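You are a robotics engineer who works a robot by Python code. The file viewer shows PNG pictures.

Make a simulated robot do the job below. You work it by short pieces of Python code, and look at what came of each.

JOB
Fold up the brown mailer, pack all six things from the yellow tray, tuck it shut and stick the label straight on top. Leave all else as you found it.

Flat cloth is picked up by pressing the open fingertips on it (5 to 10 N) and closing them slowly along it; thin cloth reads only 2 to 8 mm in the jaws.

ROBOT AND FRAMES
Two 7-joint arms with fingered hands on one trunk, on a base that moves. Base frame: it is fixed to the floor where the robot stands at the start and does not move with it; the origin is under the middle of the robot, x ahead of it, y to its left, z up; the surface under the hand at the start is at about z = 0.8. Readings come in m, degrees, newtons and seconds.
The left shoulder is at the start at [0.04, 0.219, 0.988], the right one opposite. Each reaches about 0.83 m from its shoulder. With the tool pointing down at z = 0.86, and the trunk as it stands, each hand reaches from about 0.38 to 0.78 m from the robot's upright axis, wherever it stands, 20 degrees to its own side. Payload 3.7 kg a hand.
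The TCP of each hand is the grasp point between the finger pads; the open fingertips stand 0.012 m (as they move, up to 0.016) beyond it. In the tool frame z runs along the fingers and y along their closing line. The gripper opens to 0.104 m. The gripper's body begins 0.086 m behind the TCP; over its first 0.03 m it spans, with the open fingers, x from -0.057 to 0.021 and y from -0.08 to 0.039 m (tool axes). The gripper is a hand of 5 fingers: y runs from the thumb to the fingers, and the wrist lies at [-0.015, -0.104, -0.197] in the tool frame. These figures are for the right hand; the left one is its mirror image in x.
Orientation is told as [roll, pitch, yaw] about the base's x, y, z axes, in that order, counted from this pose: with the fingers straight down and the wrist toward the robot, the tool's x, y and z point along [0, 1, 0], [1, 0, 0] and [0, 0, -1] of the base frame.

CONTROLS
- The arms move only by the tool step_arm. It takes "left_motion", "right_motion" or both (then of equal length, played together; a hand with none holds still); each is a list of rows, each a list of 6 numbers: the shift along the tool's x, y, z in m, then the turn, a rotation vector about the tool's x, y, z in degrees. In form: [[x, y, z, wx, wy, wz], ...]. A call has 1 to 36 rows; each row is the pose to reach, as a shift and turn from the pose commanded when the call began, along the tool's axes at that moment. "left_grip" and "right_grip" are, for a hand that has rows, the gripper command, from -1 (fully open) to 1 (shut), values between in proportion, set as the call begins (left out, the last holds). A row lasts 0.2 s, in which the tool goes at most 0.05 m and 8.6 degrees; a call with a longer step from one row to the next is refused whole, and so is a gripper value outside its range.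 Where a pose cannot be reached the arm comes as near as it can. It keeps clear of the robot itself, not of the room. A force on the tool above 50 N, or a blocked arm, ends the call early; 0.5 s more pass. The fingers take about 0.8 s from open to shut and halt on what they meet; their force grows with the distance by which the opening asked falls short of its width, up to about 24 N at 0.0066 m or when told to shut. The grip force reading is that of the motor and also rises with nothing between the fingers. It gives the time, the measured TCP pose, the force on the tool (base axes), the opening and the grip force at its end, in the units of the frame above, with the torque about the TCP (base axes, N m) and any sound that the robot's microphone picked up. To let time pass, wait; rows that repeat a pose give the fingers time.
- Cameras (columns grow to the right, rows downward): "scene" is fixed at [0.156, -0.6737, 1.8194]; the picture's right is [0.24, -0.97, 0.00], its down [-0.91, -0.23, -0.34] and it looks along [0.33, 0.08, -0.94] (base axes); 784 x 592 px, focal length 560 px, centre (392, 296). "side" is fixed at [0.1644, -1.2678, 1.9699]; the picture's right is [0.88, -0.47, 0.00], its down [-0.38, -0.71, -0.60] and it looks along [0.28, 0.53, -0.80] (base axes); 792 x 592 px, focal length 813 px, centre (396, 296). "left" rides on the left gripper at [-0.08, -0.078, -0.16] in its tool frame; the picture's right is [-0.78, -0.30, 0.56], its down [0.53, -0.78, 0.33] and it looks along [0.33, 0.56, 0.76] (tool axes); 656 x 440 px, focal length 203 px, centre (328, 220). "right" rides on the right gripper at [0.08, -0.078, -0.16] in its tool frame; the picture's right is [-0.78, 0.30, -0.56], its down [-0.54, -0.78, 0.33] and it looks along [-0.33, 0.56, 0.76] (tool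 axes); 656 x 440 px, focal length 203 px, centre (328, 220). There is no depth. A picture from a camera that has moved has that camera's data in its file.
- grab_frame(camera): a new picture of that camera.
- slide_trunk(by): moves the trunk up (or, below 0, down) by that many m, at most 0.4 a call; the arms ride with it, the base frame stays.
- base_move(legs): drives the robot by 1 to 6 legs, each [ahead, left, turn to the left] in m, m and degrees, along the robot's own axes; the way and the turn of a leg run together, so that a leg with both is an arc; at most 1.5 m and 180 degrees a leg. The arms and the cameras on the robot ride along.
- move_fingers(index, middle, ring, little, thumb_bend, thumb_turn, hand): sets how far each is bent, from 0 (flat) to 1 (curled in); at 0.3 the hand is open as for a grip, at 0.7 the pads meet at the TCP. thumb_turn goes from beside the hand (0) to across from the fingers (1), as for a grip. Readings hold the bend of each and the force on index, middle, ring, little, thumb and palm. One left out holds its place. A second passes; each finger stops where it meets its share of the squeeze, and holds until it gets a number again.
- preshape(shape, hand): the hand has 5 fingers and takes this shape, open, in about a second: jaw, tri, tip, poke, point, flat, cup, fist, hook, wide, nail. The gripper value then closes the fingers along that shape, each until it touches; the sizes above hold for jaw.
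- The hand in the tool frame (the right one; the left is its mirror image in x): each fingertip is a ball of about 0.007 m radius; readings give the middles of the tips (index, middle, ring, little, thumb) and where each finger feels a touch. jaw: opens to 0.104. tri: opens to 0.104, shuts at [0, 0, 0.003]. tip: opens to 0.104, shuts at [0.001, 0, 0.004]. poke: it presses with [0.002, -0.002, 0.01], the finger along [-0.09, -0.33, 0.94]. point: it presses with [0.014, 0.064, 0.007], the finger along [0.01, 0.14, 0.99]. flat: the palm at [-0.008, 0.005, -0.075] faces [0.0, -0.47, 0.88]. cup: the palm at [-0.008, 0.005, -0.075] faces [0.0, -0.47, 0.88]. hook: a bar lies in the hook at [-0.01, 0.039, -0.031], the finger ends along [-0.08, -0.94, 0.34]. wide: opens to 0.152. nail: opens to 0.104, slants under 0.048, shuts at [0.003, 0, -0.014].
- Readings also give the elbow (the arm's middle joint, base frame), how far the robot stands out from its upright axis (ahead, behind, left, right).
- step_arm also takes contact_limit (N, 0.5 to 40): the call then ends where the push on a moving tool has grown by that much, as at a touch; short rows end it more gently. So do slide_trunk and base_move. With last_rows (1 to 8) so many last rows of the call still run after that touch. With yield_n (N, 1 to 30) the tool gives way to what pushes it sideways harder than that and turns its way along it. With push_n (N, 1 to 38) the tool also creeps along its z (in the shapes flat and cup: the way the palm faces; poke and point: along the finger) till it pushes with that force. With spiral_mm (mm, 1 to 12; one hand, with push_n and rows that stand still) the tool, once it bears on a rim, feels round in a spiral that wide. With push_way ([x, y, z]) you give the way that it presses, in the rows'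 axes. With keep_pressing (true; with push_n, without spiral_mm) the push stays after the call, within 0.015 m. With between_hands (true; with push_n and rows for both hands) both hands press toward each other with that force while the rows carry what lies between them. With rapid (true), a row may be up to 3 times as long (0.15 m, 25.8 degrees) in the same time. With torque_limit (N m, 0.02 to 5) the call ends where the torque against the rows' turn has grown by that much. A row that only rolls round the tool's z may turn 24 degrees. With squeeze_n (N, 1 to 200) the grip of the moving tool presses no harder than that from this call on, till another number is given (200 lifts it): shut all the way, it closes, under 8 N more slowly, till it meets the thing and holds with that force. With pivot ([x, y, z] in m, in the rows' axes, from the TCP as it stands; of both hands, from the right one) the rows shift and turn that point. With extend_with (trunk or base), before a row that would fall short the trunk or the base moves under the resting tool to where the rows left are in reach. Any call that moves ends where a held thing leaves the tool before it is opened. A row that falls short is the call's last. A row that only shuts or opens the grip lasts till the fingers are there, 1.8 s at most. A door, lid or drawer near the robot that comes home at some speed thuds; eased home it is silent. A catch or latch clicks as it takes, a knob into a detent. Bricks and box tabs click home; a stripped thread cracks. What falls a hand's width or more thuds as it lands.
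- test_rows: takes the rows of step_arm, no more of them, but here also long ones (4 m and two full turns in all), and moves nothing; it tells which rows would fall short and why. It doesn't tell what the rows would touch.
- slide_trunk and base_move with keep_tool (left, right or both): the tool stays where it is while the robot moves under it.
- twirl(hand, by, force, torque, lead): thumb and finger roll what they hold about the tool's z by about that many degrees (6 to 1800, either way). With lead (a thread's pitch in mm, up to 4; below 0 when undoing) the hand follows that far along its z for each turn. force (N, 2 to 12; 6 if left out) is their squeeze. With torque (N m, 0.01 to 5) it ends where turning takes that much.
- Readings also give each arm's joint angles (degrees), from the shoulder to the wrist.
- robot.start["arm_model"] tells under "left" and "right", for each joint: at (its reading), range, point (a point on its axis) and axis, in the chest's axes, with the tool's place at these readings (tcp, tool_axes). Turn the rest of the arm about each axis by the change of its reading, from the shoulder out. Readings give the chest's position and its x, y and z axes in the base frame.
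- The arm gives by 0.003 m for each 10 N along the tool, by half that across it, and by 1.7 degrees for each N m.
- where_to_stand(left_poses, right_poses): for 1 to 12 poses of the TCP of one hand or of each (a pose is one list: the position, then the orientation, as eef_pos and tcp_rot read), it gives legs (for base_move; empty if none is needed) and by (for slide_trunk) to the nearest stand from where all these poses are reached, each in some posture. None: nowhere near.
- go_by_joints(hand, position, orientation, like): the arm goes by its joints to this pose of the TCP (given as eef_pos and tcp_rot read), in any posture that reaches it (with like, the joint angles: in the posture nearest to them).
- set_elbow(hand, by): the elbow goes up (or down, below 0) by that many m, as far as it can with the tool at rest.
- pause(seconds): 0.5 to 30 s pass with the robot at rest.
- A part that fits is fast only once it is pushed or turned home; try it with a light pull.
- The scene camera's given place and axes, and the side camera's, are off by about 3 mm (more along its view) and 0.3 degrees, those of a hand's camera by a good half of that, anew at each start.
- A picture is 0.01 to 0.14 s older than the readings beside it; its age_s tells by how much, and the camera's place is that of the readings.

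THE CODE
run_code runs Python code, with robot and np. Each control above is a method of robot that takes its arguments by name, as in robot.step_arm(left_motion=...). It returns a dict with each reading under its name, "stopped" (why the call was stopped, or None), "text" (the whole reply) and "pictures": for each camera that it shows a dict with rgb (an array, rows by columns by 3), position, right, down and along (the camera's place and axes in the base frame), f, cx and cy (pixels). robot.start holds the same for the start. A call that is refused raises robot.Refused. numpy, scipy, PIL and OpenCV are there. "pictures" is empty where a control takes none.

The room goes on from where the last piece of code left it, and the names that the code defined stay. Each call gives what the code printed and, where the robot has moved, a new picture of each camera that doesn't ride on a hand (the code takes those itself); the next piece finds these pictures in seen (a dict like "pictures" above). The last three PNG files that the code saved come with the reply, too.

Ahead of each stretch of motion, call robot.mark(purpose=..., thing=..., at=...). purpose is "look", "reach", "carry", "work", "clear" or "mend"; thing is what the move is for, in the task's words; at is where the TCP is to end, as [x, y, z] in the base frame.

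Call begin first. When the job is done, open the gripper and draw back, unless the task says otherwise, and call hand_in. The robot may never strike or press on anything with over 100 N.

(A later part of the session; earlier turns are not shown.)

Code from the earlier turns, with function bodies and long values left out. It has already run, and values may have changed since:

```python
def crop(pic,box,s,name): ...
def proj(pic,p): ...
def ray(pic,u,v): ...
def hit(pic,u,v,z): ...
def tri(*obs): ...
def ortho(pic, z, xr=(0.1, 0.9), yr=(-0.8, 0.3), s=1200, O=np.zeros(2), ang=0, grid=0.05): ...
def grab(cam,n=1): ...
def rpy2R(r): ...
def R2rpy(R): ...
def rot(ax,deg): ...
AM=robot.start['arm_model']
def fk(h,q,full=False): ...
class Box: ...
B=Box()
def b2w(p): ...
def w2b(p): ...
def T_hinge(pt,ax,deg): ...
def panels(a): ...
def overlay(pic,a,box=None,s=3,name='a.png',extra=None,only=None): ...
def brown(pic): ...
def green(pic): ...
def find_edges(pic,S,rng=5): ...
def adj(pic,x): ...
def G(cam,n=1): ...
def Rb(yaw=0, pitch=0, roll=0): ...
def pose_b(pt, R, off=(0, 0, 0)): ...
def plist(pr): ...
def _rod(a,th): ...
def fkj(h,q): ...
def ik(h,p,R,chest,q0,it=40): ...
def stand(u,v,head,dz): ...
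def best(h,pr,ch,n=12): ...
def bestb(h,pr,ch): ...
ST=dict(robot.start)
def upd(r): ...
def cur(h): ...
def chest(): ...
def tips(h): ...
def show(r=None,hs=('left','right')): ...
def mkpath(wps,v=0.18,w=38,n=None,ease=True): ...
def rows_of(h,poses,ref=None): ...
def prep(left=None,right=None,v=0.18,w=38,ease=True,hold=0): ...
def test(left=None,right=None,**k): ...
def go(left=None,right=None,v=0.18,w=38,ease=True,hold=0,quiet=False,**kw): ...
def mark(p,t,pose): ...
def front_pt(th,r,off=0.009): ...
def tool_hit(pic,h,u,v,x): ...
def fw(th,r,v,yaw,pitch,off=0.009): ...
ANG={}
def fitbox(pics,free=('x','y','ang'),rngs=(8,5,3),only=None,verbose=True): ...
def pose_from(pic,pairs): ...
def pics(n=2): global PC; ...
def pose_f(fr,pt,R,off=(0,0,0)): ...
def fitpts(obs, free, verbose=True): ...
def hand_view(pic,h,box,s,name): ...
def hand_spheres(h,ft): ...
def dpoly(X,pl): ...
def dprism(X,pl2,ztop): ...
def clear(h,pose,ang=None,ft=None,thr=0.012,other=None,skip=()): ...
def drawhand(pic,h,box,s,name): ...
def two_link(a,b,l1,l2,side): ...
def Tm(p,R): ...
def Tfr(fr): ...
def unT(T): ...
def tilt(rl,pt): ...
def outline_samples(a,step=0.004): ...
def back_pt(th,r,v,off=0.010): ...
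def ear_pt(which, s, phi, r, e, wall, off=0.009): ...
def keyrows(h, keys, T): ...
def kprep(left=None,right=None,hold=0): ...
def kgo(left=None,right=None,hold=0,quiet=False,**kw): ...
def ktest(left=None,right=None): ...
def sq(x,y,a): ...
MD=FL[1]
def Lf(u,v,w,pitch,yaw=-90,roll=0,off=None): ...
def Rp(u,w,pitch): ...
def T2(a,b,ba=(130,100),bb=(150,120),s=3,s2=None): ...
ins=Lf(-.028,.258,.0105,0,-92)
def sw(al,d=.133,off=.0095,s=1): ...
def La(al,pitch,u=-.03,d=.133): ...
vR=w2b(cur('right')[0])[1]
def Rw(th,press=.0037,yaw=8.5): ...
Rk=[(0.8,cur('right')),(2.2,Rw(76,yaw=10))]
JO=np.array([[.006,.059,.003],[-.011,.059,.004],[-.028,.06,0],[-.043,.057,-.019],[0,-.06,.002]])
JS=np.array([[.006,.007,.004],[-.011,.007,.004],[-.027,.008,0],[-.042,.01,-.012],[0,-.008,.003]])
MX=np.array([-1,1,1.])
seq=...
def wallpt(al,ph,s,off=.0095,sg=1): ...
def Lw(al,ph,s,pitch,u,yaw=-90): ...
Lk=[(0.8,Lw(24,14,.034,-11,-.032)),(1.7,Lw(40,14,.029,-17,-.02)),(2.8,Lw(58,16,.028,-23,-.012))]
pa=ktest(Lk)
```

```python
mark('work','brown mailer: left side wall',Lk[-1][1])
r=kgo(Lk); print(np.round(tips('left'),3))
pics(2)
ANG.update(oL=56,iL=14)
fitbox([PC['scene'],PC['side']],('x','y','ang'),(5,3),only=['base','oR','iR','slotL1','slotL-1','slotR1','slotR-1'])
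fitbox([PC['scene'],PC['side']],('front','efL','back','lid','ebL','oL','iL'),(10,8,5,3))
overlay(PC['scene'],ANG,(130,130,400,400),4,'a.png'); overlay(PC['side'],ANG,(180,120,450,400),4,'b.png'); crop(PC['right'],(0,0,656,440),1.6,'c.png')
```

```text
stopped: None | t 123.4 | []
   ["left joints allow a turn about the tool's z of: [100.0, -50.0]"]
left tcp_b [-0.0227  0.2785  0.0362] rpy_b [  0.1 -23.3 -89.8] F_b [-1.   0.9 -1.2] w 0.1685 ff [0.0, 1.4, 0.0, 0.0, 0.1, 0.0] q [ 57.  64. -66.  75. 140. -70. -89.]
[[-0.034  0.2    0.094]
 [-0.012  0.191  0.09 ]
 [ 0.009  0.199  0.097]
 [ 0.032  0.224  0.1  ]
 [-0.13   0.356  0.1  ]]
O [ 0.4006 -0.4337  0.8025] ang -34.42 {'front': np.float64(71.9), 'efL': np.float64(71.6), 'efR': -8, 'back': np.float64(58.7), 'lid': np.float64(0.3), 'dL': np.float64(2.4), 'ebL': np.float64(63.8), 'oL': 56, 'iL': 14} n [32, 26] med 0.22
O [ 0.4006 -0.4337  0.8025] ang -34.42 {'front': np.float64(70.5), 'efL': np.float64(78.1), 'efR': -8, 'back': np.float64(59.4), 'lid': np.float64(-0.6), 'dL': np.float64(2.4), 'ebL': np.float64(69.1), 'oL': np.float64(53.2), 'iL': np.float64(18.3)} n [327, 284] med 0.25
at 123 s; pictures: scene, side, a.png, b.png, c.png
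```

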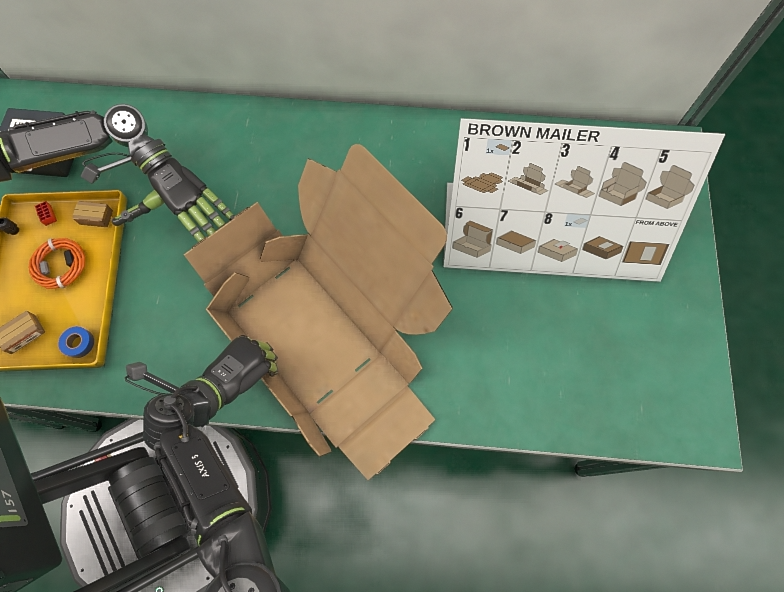

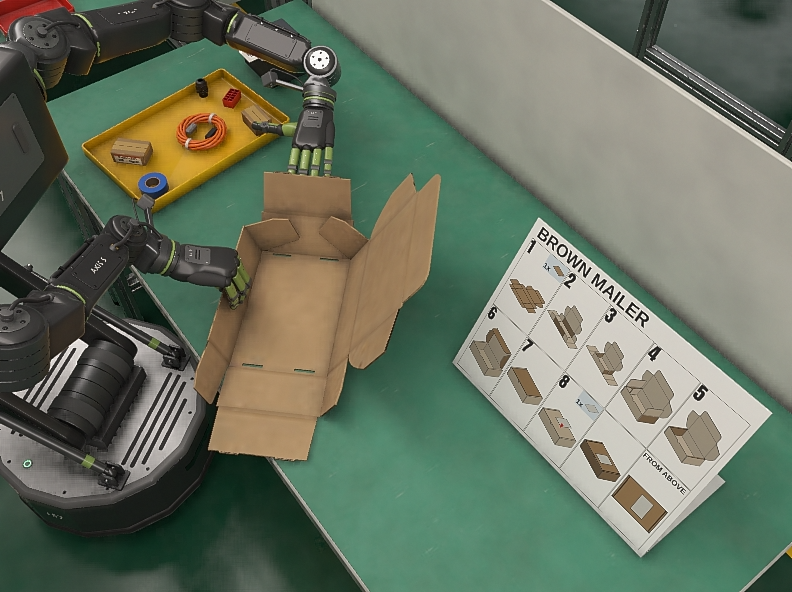

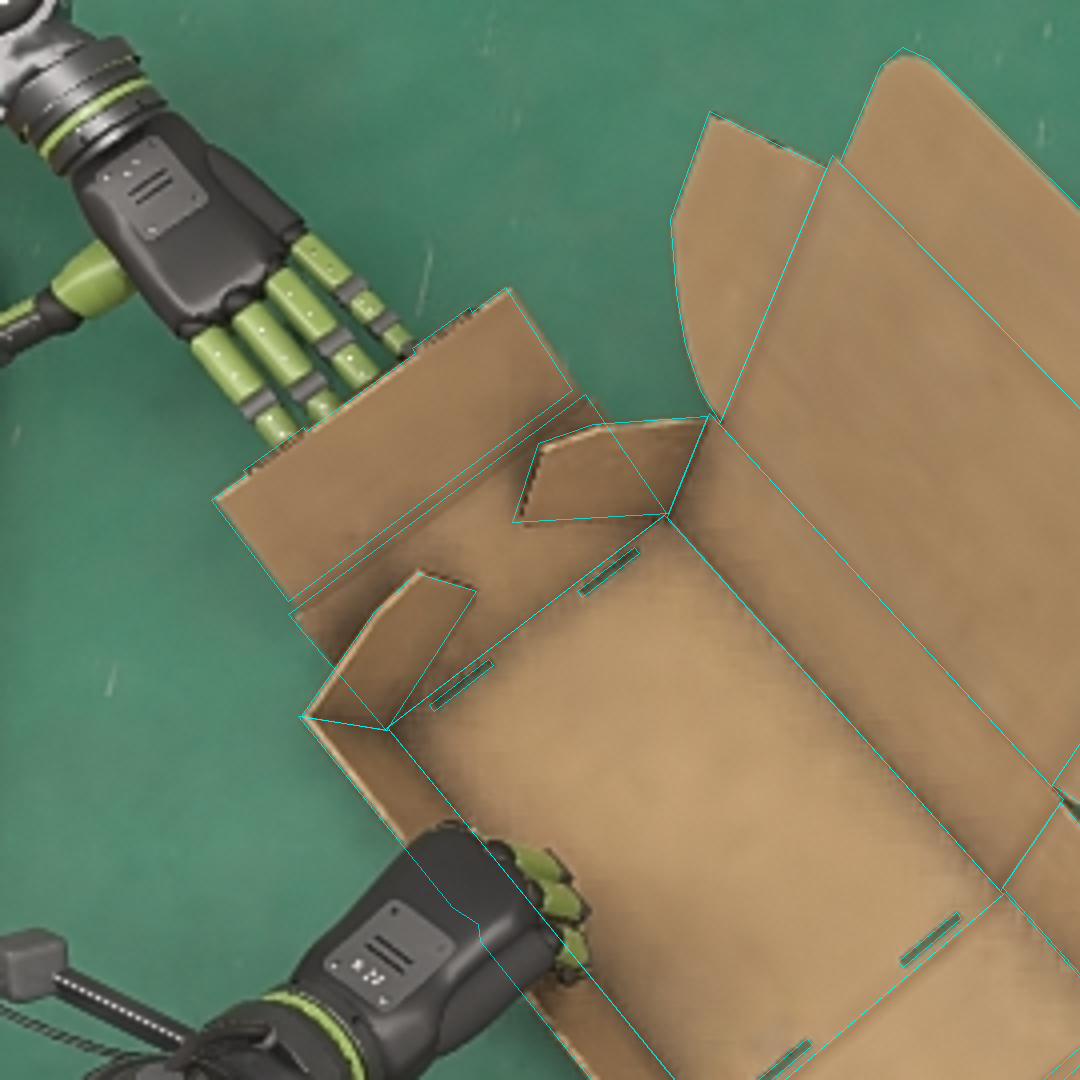

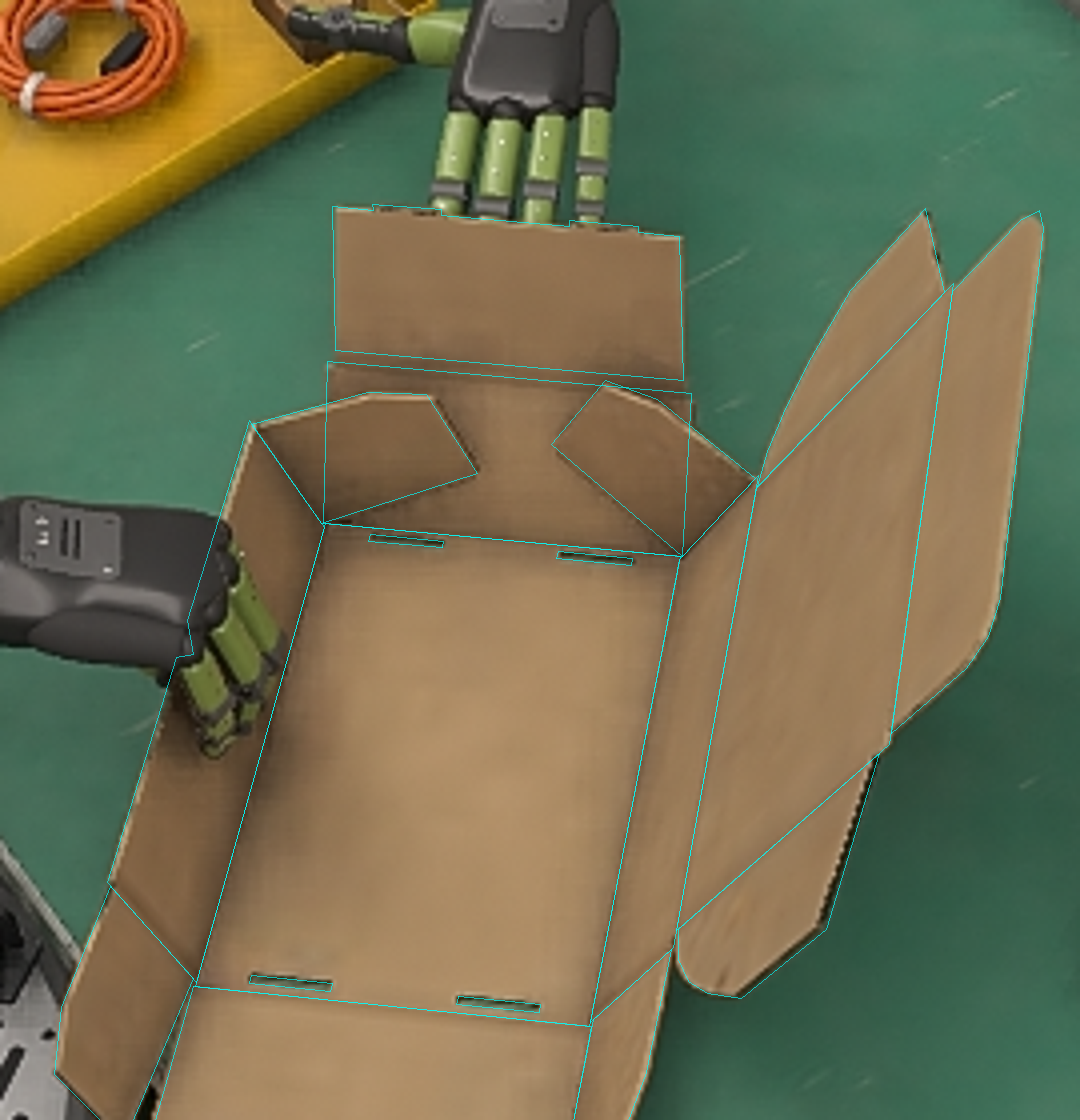

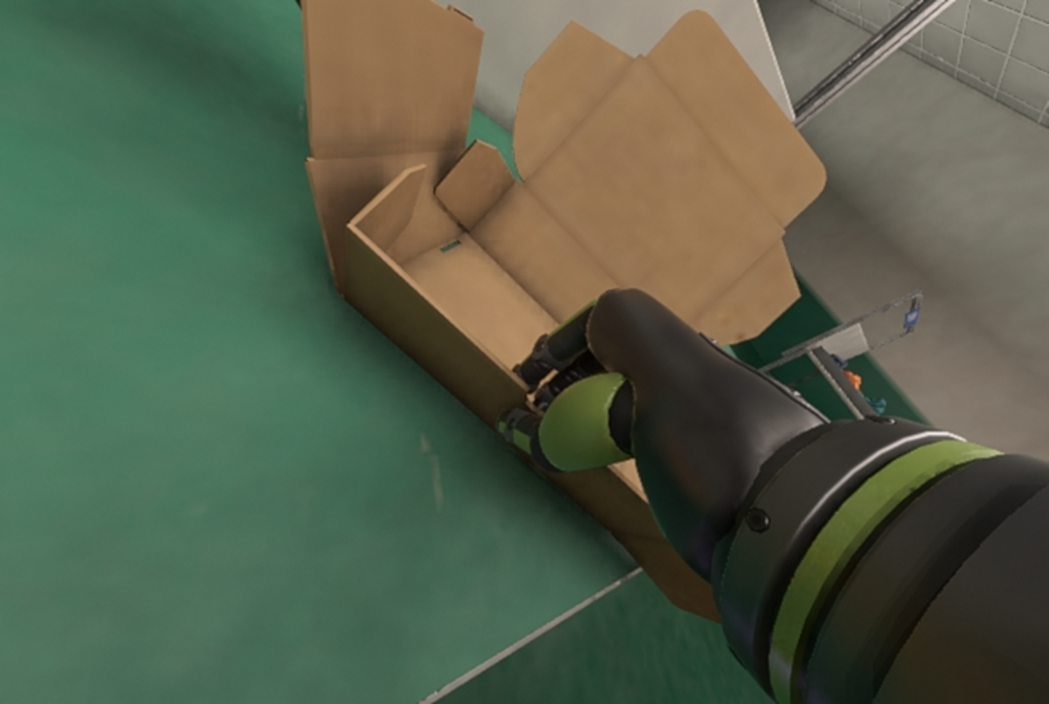

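```python
print(AM['left']['range'])
pr=w2b(cur('right')[0])
def Rw2(du,dw,pitch): return pose_b(pr+[du,0,dw],Rb(12.9,pitch,0))
Lk=[(1.2,Lw(73,19,.029,-27,-.01)),(2.6,Lw(89,22,.030,-29,-.008))]
Rk=[(0.4,cur('right')),(1.4,Rw2(.006,.0014,-10)),(2.6,Rw2(.0128,.0020,-5.5))]
pa=ktest(Lk,Rk)
for i,(p,q) in enumerate(zip(pa['left'],pa['right'])):
    if i%3==0: print(i,np.round(w2b(p[0]+p[1]@MD),3),np.round(w2b(q[0]),3),clear('left',p,None,other=(q,None)))
mark('work','brown mailer: left side wall',Lk[-1][1])
r=kgo(Lk,Rk); print(np.round(tips('left'),3))
pics(2)
ANG.update(oL=87,iL=22,front=88,efL=90,ebL=88)
fitbox([PC['scene'],PC['side']],('x','y','ang'),(5,3),only=['base','oR','iR','slotL1','slotL-1','slotR1','slotR-1'])
fitbox([PC['scene'],PC['side']],('front','efL','back','lid','ebL','oL','iL'),(10,8,5,3))
overlay(PC['scene'],ANG,(130,130,400,400),4,'a.png'); overlay(PC['side'],ANG,(180,120,450,400),4,'b.png'); crop(PC['right'],(100,0,500,300),2.6,'c.png')
```

```text
[[-66.0, 170.0], [-23.0, 147.0], [-147.0, 147.0], [2.0, 144.0], [-164.0, 164.0], [-115.0, 115.0], [-172.0, 172.0]]
13 rows: every row is in reach
left fingertips at the last pose, as now bent (base frame): [[0.452, -0.302, 0.914], [0.464, -0.323, 0.909], [0.487, -0.329, 0.916], [0.521, -0.321, 0.917], [0.462, -0.12, 0.904]]
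right fingertips at the last pose, as now bent (base frame): [[0.34, -0.383, 0.839], [0.329, -0.4, 0.84], [0.32, -0.413, 0.844], [0.316, -0.426, 0.855], [0.325, -0.383, 0.839]]
0 [-0.012  0.187  0.098] [-0.096 -0.001  0.041] 
3 [-0.011  0.171  0.105] [-0.094 -0.001  0.041] 
6 [-0.01   0.154  0.11 ] [-0.09  -0.001  0.042] 
9 [-0.009  0.136  0.113] [-0.086 -0.001  0.043] 
12 [-0.008  0.126  0.114] [-0.083 -0.001  0.043] 
stopped: None | t 126.3 | []
   ["left joints allow a turn about the tool's z of: [110.0, -50.0]", "right joints allow a turn about the tool's z of: [110.0, -40.0]"]
left tcp_b [-0.0202  0.2102  0.0459] rpy_b [  0.1 -29.  -90.2] F_b [-0.3  1.9 -0.2] w 0.1685 ff [0.1, 2.3, 0.0, 0.0, 0.1, 0.1] q [ 58.  59. -66.  78. 142. -64. -86.]
right tcp_b [-0.0852 -0.0003  0.043 ] rpy_b [-0.1 -5.7 13.1] F_b [-1.4 -0.2  7.3] w 0.0 ff [11.6, 7.4, 3.5, 0.0, 24.5, 0.0] q [  98.   22. -112.  114.   42.  -61.   89.]
[[-0.032  0.138  0.111]
 [-0.01   0.127  0.109]
 [ 0.011  0.137  0.115]
 [ 0.034  0.162  0.115]
 [-0.127  0.294  0.102]]
O [ 0.3974 -0.4321  0.8025] ang -33.6 {'front': 88, 'efL': 90, 'efR': -8, 'back': np.float64(59.4), 'lid': np.float64(-0.6), 'dL': np.float64(2.4), 'ebL': 88, 'oL': 87, 'iL': 22} n [44, 26] med 0.15
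O [ 0.3974 -0.4321  0.8025] ang -33.6 {'front': np.float64(88.9), 'efL': np.float64(59.2), 'efR': -8, 'back': np.float64(55.0), 'lid': np.float64(4.2), 'dL': np.float64(2.4), 'ebL': np.float64(93.1), 'oL': np.float64(68.3), 'iL': np.float64(47.9)} n [233, 249] med 0.41
at 126 s; pictures: scene, side, a.png, b.png, c.png
```

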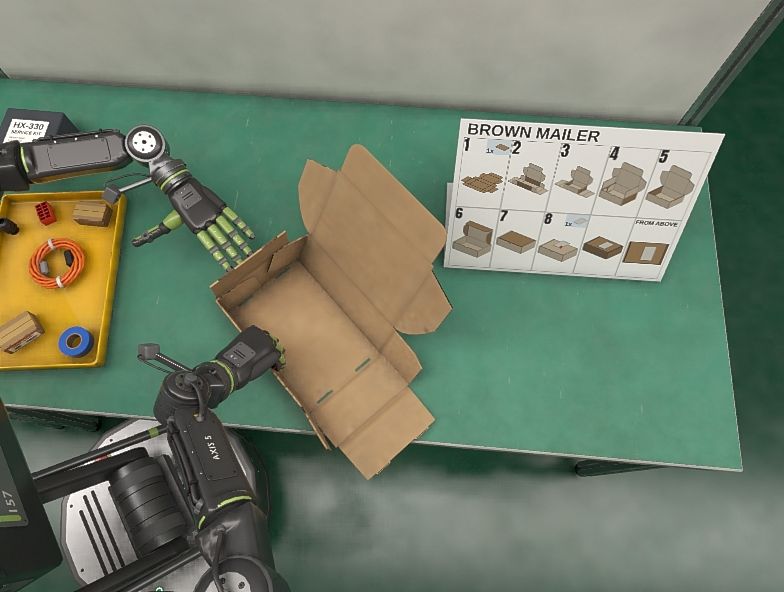

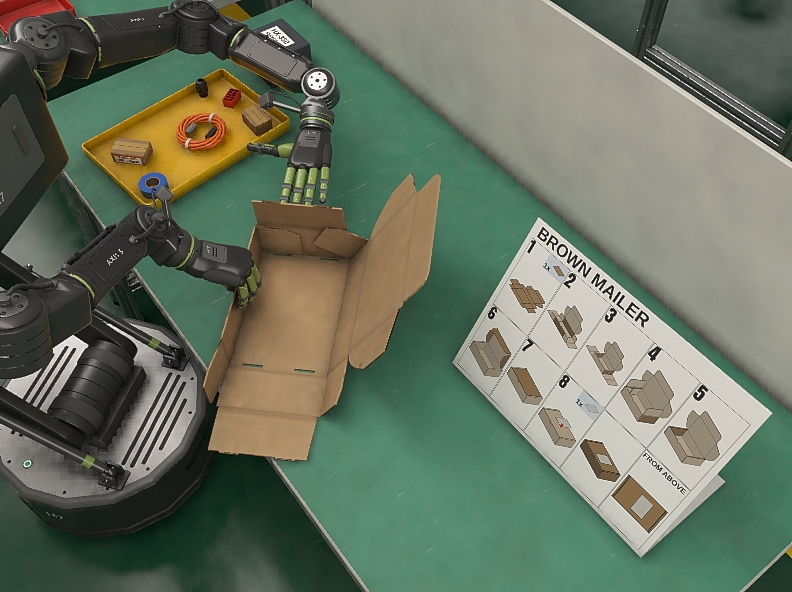

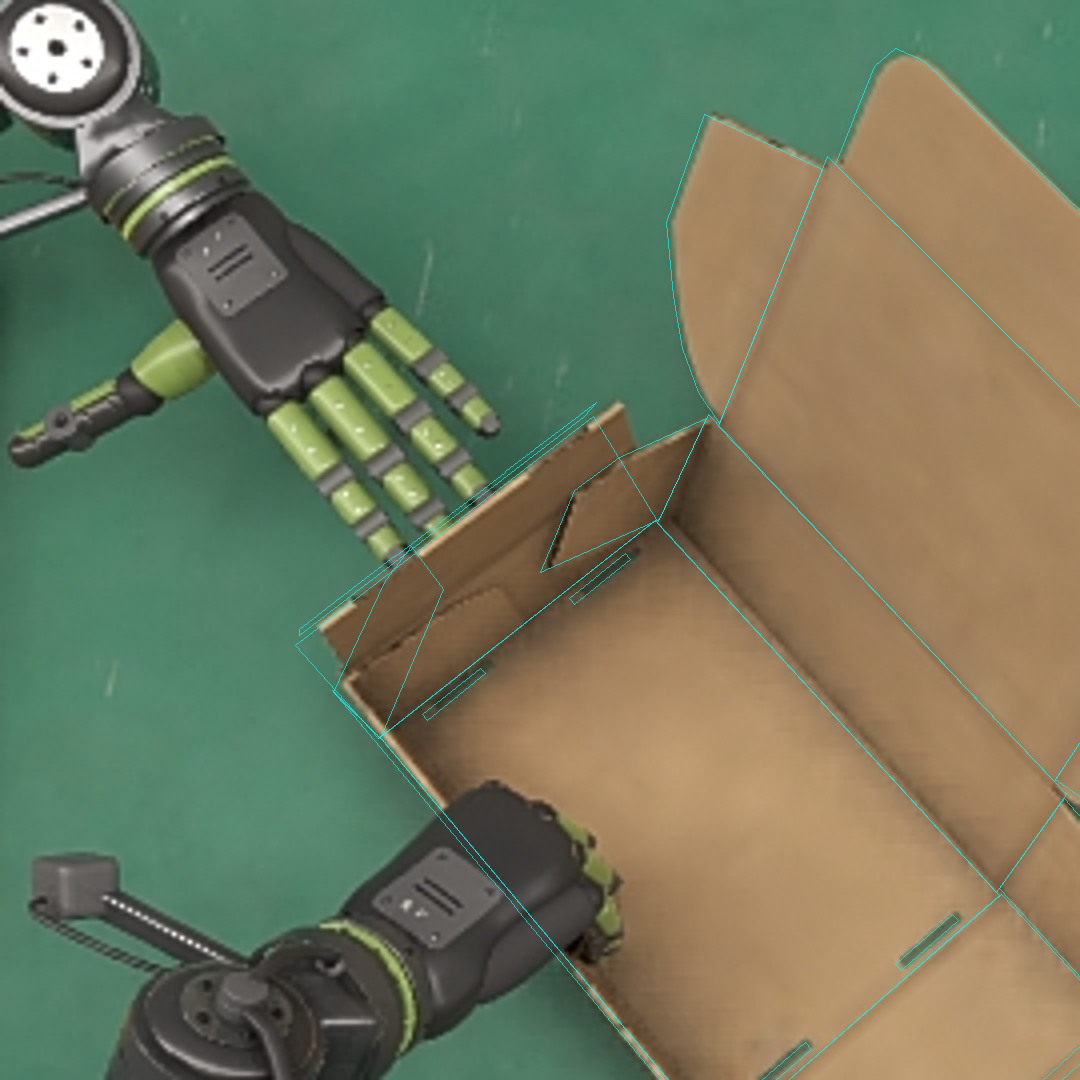

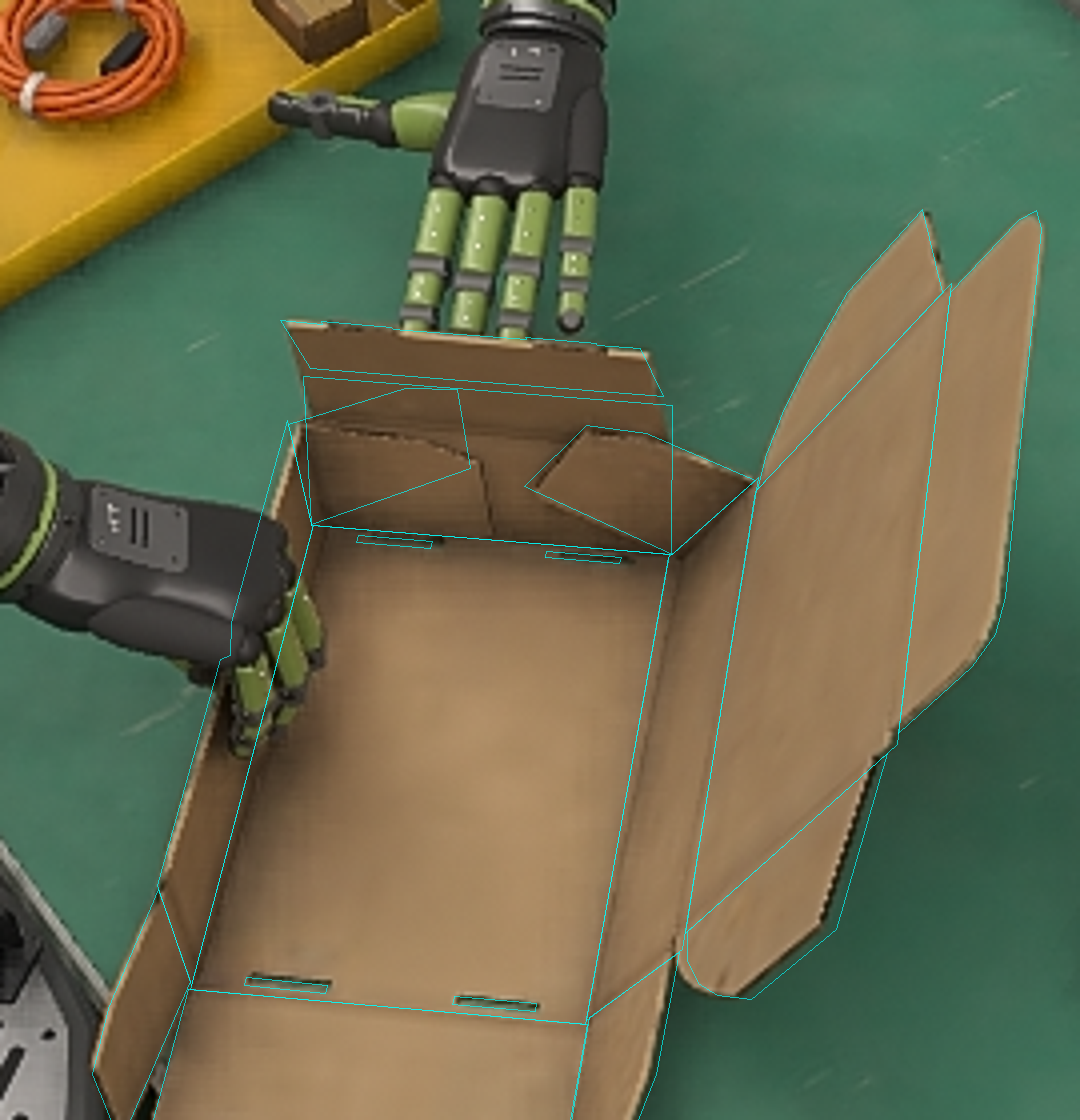

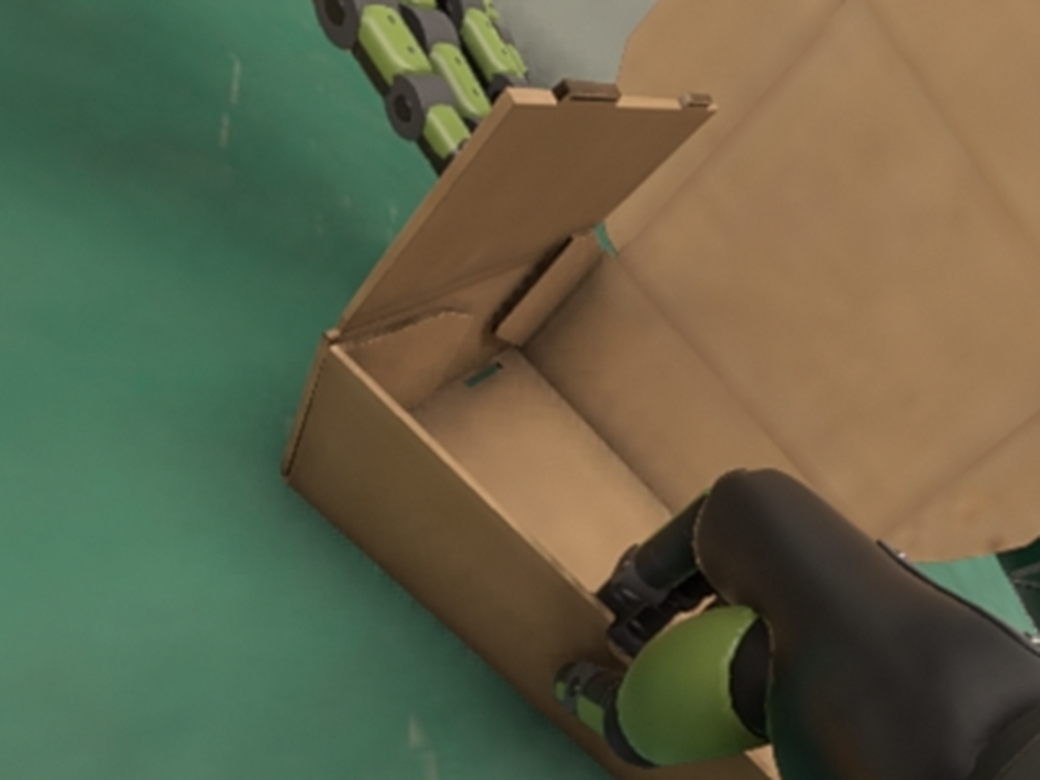

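```python
B.O=np.array([0.4006,-0.4337,0.8025]); B.ang=-34.42
ANG.update(front=89,efL=90,back=59.4,lid=-.6,ebL=97,oL=90,iL=22)
Lk=[(0.8,Lf(-.008,.120,.107,-25)),(1.6,Lf(-.008,.113,.0985,-20))]
mark('work','brown mailer: left inner wall',Lk[-1][1])
r=kgo(Lk,hold=2); print(np.round(tips('left'),3), ST['left_finger bends'] if 'left_finger bends' in ST else [k for k in ST if k.startswith('left')])
pics(2)
ANG.update(oL=89,iL=58,ebL=110)
overlay(PC['scene'],ANG,(170,170,370,370),5,'a.png'); overlay(PC['side'],ANG,(220,140,420,320),5,'b.png'); overlay(PC['right'],ANG,(100,0,500,300),2.6,'c.png')
```

```text
stopped: None | t 128.4 | [('left_mean force', [1.48, 3.87, 4.52]), ('right_mean force', [-1.07, 0.49, 6.45])]
   ["left joints allow a turn about the tool's z of: [120.0, -40.0]"]
left tcp_b [-0.0181  0.2072  0.0466] rpy_b [  0.2 -21.2 -90. ] F_b [-1.1  4.4  4.3] w 0.1685 ff [0.0, 5.7, 0.0, 0.0, 0.0, 0.1] q [ 62.  59. -69.  82. 133. -62. -78.]
[[-0.03   0.127  0.102]
 [-0.009  0.115  0.103]
 [ 0.014  0.125  0.105]
 [ 0.036  0.15   0.109]
 [-0.126  0.282  0.113]] ['left_eef_pos', 'left_tcp_rot', 'left_ft_force', 'left_ft_torque', 'left_width', 'left_gripper_force', 'left_shape', 'left_bend', 'left_finger forces', 'left_fingertips', 'left_joint angles', 'left_elbow', "left joints allow a turn about the tool's z of", 'left_touch', 'left_mean force', 'left_still pressing with']
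at 128 s; pictures: scene, side, a.png, b.png, c.png
```

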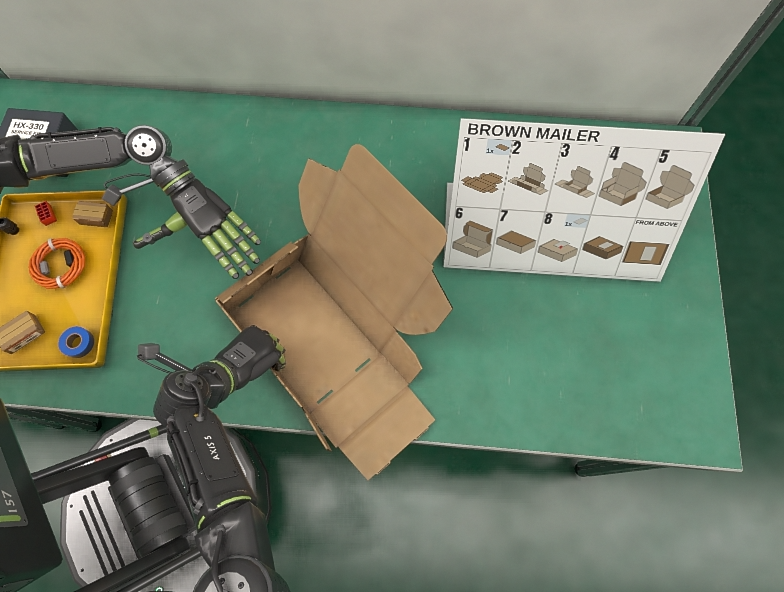

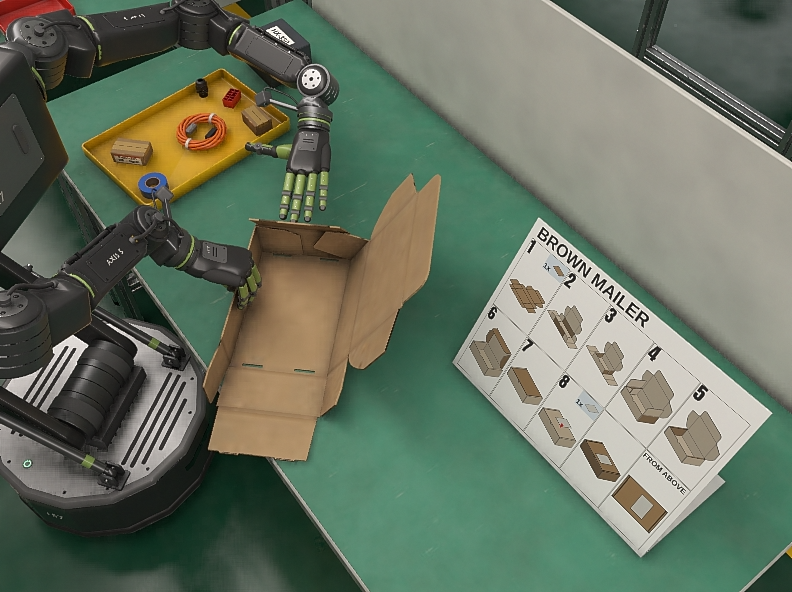

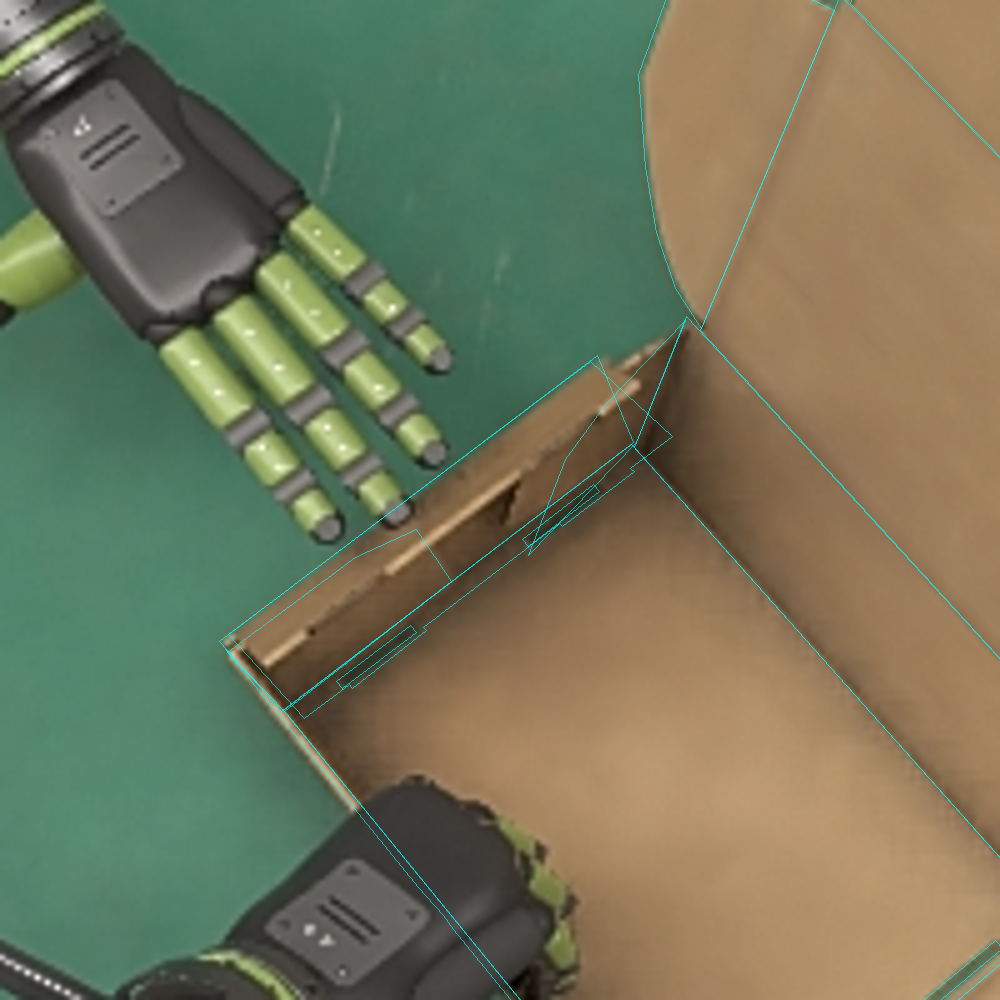

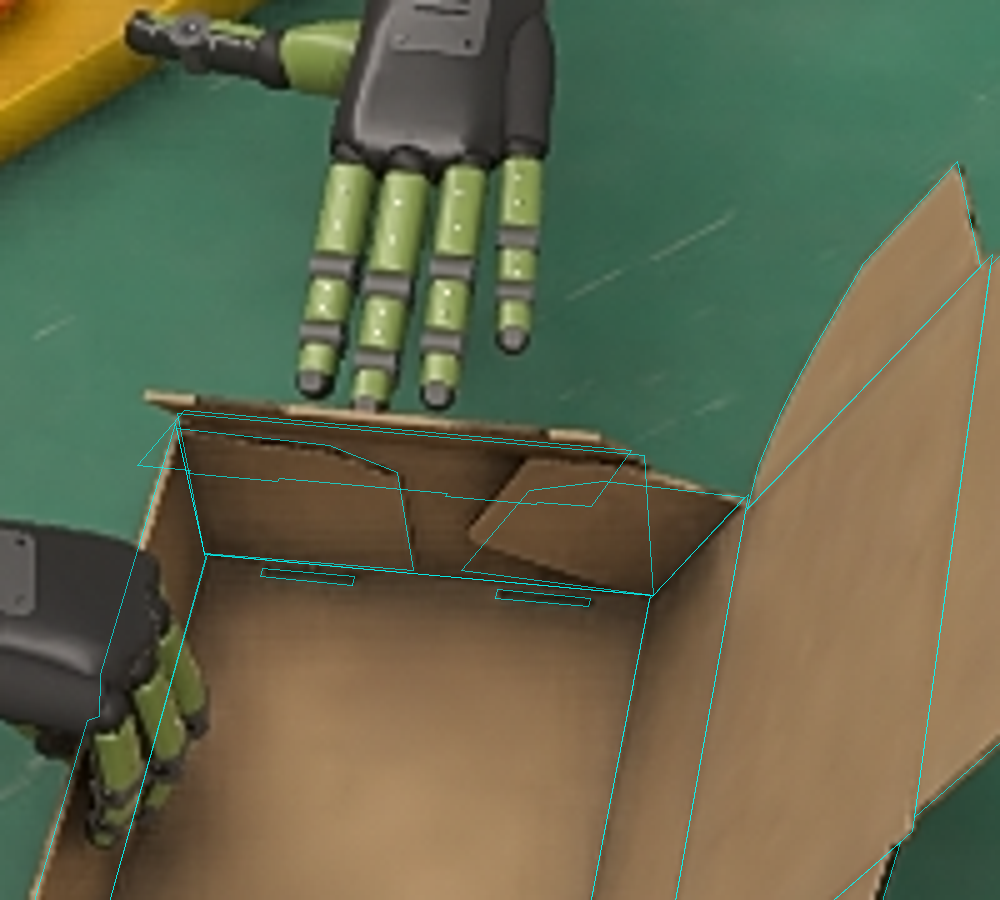

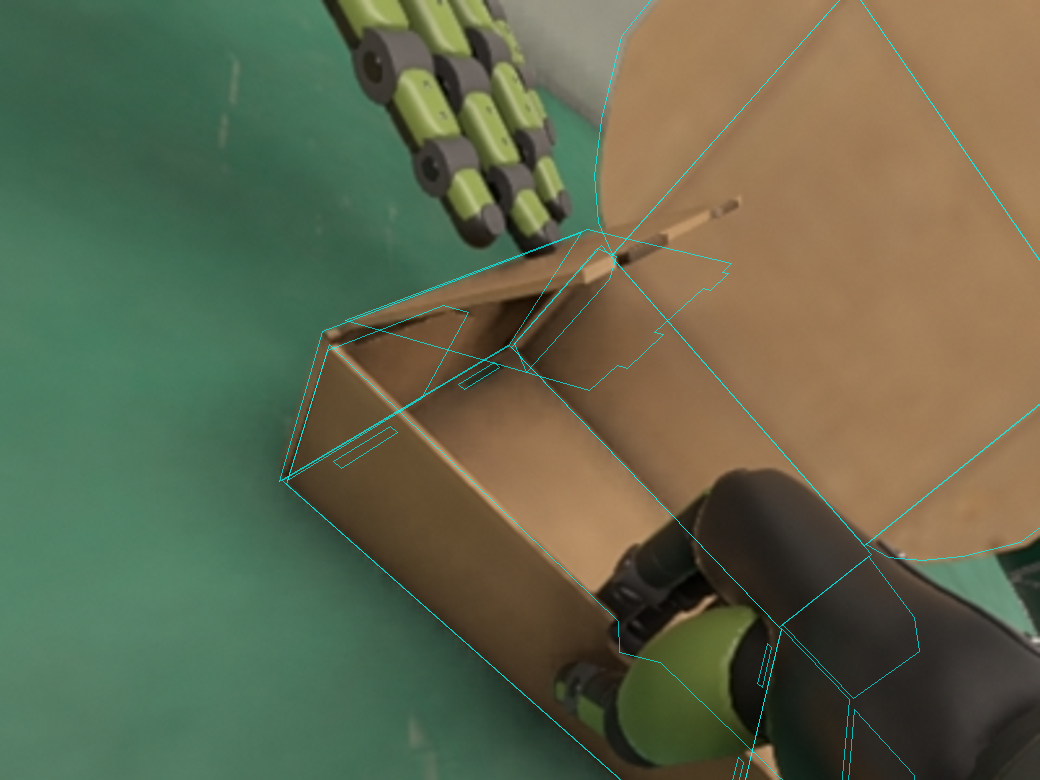

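```python
sc=lambda p,o,s:np.array(p)/s+o
obs=[(PC['scene'],'iL',11,sc((266,663),(170,170),5)),(PC['scene'],'iL',2,sc((638,383),(170,170),5)),(PC['side'],'iL',11,sc((146,397),(220,140),5)),(PC['side'],'iL',2,sc((600,437),(220,140),5)),(PC['right'],'iL',11,sc((587,280),(100,0),2.6)),(PC['right'],'iL',2,sc((740,206),(100,0),2.6))]
fitpts(obs,('oL','iL'))
fitpts([(PC['side'],'ebL',1,sc((469,535),(220,140),5)),(PC['side'],'ebL',2,sc((525,460),(220,140),5))],('ebL',))
print(ST['left_touch'],ST['left_bend'],ST['left_still pressing with'],ST['left_ft_torque'])
print(np.round(panels(ANG)['ebL'],4)); print(np.round(panels(ANG)['iL'][:3],4))
overlay(PC['right'],ANG,(180,30,420,210),4.5,'c.png');crop(PC['side'],(240,200,390,280),8,'b.png'); crop(PC['left'],(150,50,450,300),3.5,'a.png')
```

```text
{'oL': 89.9, 'iL': 38.4} [-0.7  1.  -0.3  0.2 -1.2 -0.  -0.8  0.1 -0.3  1.3  0.  -2.5]
{'ebL': 99.8} [-1.9  0.5  0.4 -0.5]
[None, [0.009, 0.1087, -0.0148], None, None, None] [0.0, 0.0, 0.0, 0.0, 0.0, 0.0] 16 [-0.59, 0.32, -0.04]
[[0.0855 0.126  0.0026]
 [0.0181 0.1125 0.0425]
 [0.0461 0.1125 0.0898]
 [0.0721 0.1165 0.0883]
 [0.1212 0.126  0.0628]]
[[-0.081   0.1262  0.0827]
 [ 0.081   0.1262  0.0827]
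 [ 0.0785  0.0809  0.1399]]
at 128 s; pictures: c.png, b.png, a.png
```

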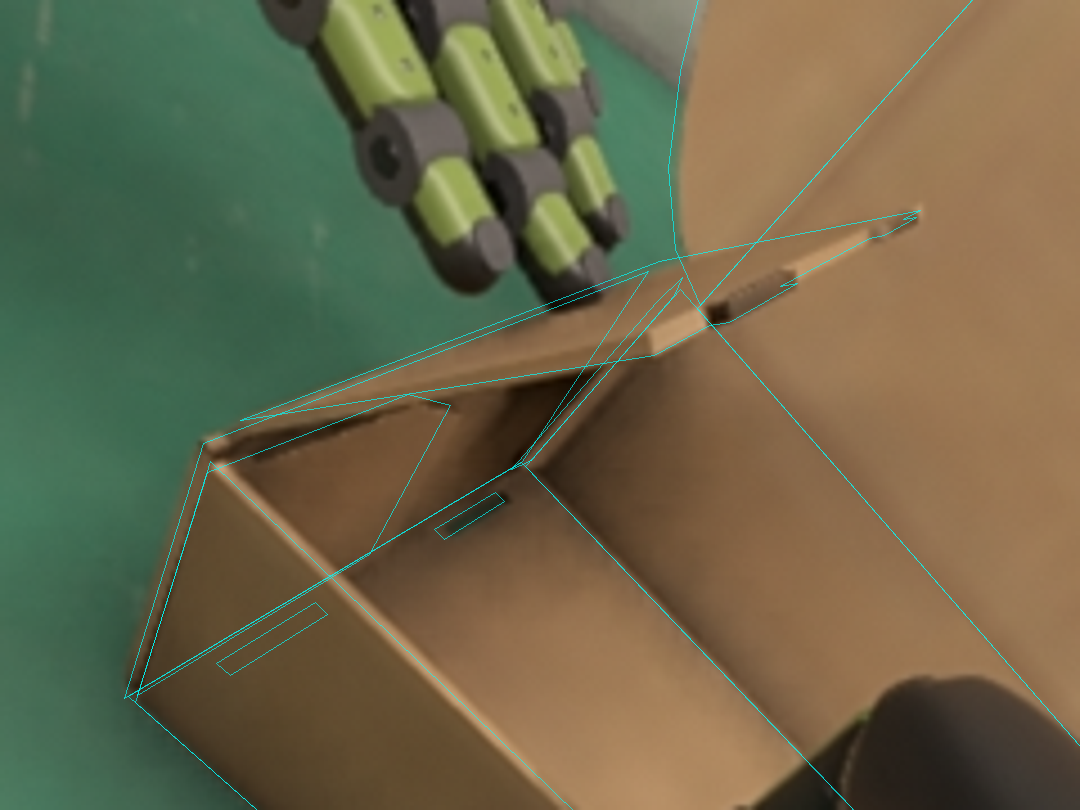

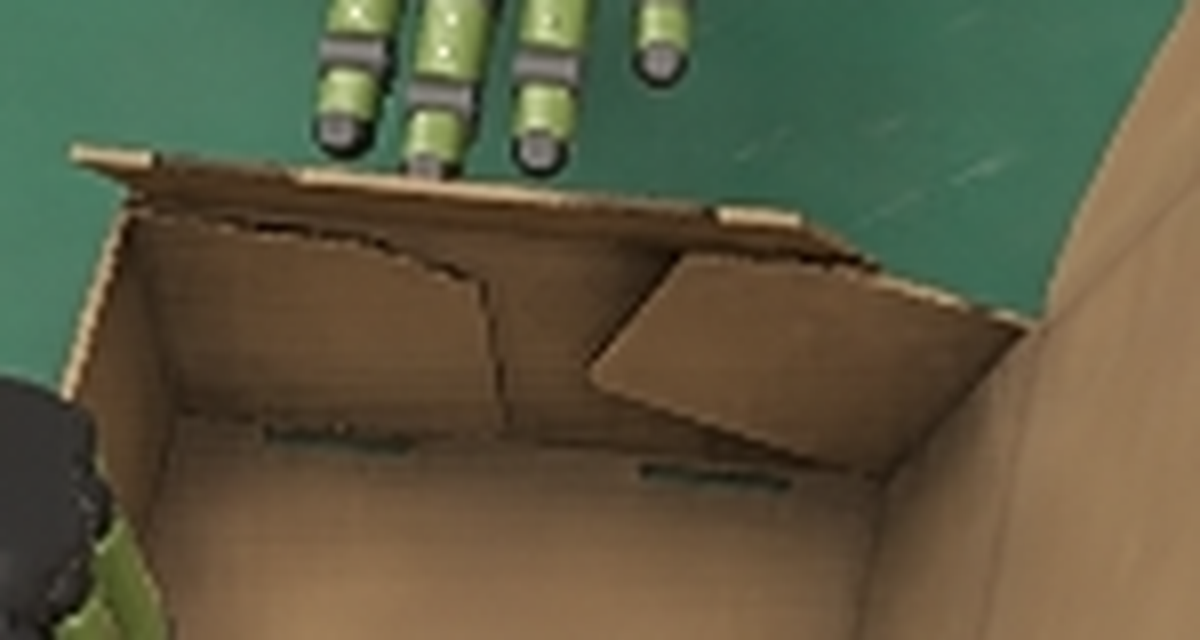

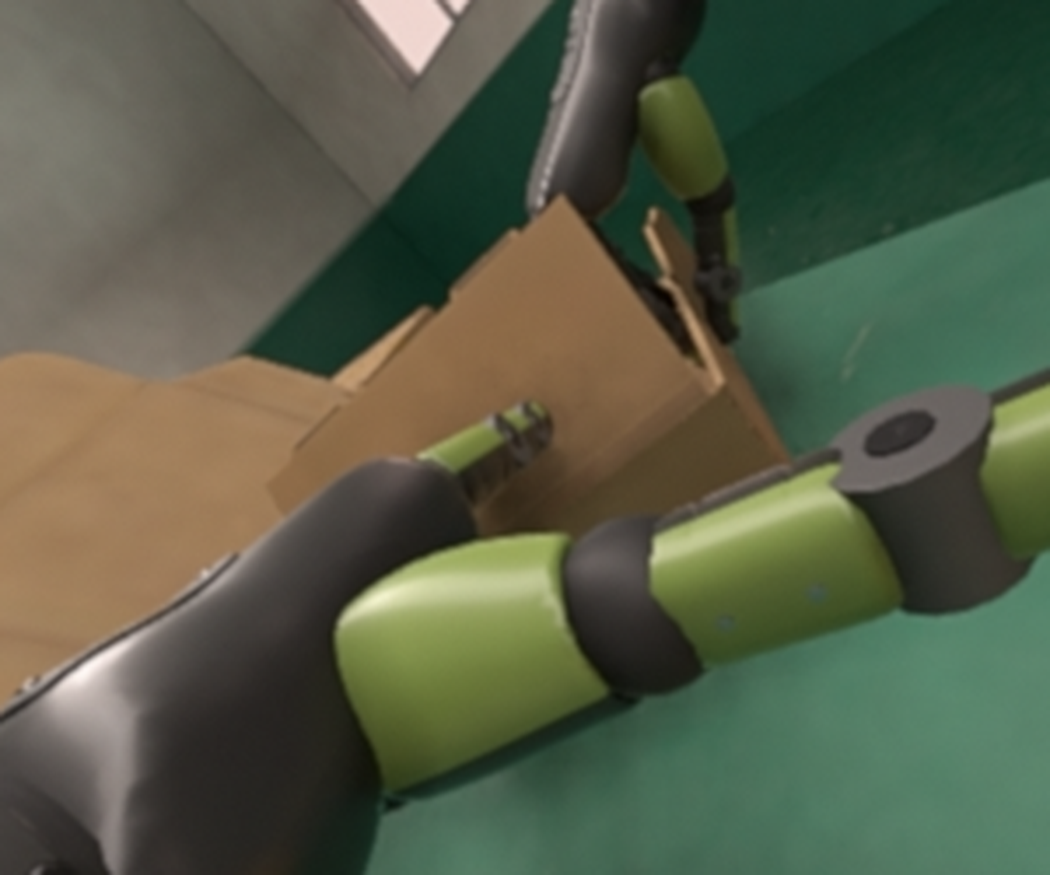

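```python
def jaw(width,h='right'):
    f=np.clip(1-width/0.104,0,1); X=JO*(1-f)+JS*f; X[:,2]+=np.array([1,1,1,1,.7])*0.005*4*f*(1-f); return X*(MX if h=='left' else 1)
def gv(width): return float(1-2*width/0.104)
J7=jaw(.07)
def lidpt(th,h,v,off): t=np.radians(th); return [.084+h*np.cos(t)+off*np.sin(t),v,h*np.sin(t)-off*np.cos(t)]
def Rl(th,h,v,off,yaw,pitch,roll): return pose_b(lidpt(th,h,v,off),Rb(yaw,pitch,roll),J7[0])
pr=w2b(cur('right')[0])
Rk=[(0.6,cur('right')),(1.4,pose_b([-.086,-.012,.108],Rb(14,-6,4))),(2.4,pose_b([.0,-.15,.14],Rb(16,-4,30))),(3.4,Rl(59,.165,-.215,.015,16,2,48)),(3.8,Rl(59,.165,-.200,.03,16,2,50)),(4.4,Rl(59,.165,-.158,.03,16,2,50))]
Rk2=[(5.4,Rl(72,.165,-.158,.014,10,1,50)),(6.4,Rl(87,.165,-.158,.0105,6,0,50))]
pa=ktest(None,Rk+Rk2)
for i,q in enumerate(pa['right']):
    t=(i+1)*.2; th=59 if t<4.5 else np.interp(t,[4.6,5.4,6.4],[59,72,87])
    print(round(t,1),np.round(w2b(q[0]),3),clear('right',q,{**ANG,'back':th,'front':85},ft=J7,other=(cur('left'),None)))
print(chest(), [np.round(ik('right',*k[1],chest(),ST['right_joint angles'])[0]) for k in Rk+Rk2])
```

```text
32 rows: right hand would fall short: row 15, 16, 17, 18, 19, 20, 21, 22, 23, 24, 25, 26 (row 15: the arm is stretched; short by 0.011 m and 1.0 degrees; another posture of the arm reaches the last pose; with extend_with the robot looks for a place from which the rows are in reach)
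right fingertips at the last pose, as now bent (base frame): [[0.364, -0.611, 0.964], [0.357, -0.618, 0.953], [0.348, -0.629, 0.943], [0.339, -0.645, 0.939], [0.351, -0.609, 0.962]]
0.2 [-0.085 -0.     0.043] 
0.4 [-0.085 -0.     0.043] 
0.6 [-0.085 -0.     0.043] 
0.8 [-0.085 -0.001  0.051] 
1.0 [-0.086 -0.004  0.071] 
1.2 [-0.086 -0.008  0.093] 
1.4 [-0.086 -0.012  0.108] 
1.6 [-0.079 -0.025  0.117] 
1.8 [-0.064 -0.051  0.126] 
2.0 [-0.043 -0.085  0.133] 
2.2 [-0.02  -0.12   0.138] 
2.4 [ 0.   -0.15  0.14] 
2.6 [ 0.025 -0.177  0.14 ] 
2.8 [ 0.059 -0.202  0.139] 
3.0 [ 0.096 -0.223  0.138] 
3.2 [ 0.127 -0.236  0.137] 
3.4 [ 0.145 -0.237  0.135] 
3.6 [ 0.152 -0.23   0.131] 
3.8 [ 0.158 -0.222  0.127] 
4.0 [ 0.161 -0.209  0.127] 
4.2 [ 0.161 -0.192  0.127] 
4.4 [ 0.158 -0.18   0.127] 
4.6 [ 0.151 -0.175  0.13 ] dR:{'index': 5}
4.8 [ 0.142 -0.174  0.135] dR:{'index': 5}
5.0 [ 0.131 -0.174  0.142] dR:{'index': 4, 'indextip': 9}
5.2 [ 0.119 -0.175  0.149] dR:{'index': 4, 'indextip': 6}
5.4 [ 0.109 -0.175  0.153] dR:{'indextip': 4, 'index': 4, 'middletip': 10}
5.6 [ 0.098 -0.175  0.157] dR:{'indextip': 2, 'index': 3, 'middletip': 7}
5.8 [ 0.086 -0.174  0.16 ] dR:{'indextip': -2, 'index': -1, 'middletip': 2}
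6.0 [ 0.074 -0.173  0.162] dR:{'indextip': -5, 'index': -3, 'middletip': -1}
6.2 [ 0.066 -0.172  0.164] dR:{'indextip': -5, 'index': -3, 'middletip': -2}
6.4 [ 0.062 -0.172  0.165] dR:{'indextip': 1, 'middletip': 3, 'index': 3}
(array([-0.0129, -0.0752,  1.1043]), array([[ 7.228e-01,  6.911e-01,  1.600e-03],
       [-6.911e-01,  7.228e-01,  1.000e-03],
       [-5.000e-04, -1.800e-03,  1.000e+00]])) [array([  97.,   23., -112.,  114.,   41.,  -60.,   89.]), array([ 105.,   29., -108.,  117.,   53.,  -57.,   83.]), array([ 100.,   46., -107.,   86.,  121.,  -35.,   11.]), array([ 84.,  24., -83.,  24., 142., -70., -20.]), array([ 83.,  23., -81.,  24., 142., -69., -19.]), array([ 82.,  19., -81.,  24., 140., -67., -17.]), array([ 86.,  16., -83.,  15., 141., -69., -16.]), array([ 87.,  39., -89.,  60., 137., -47.,   3.])]
at 128 s; pictures: scene, side
```

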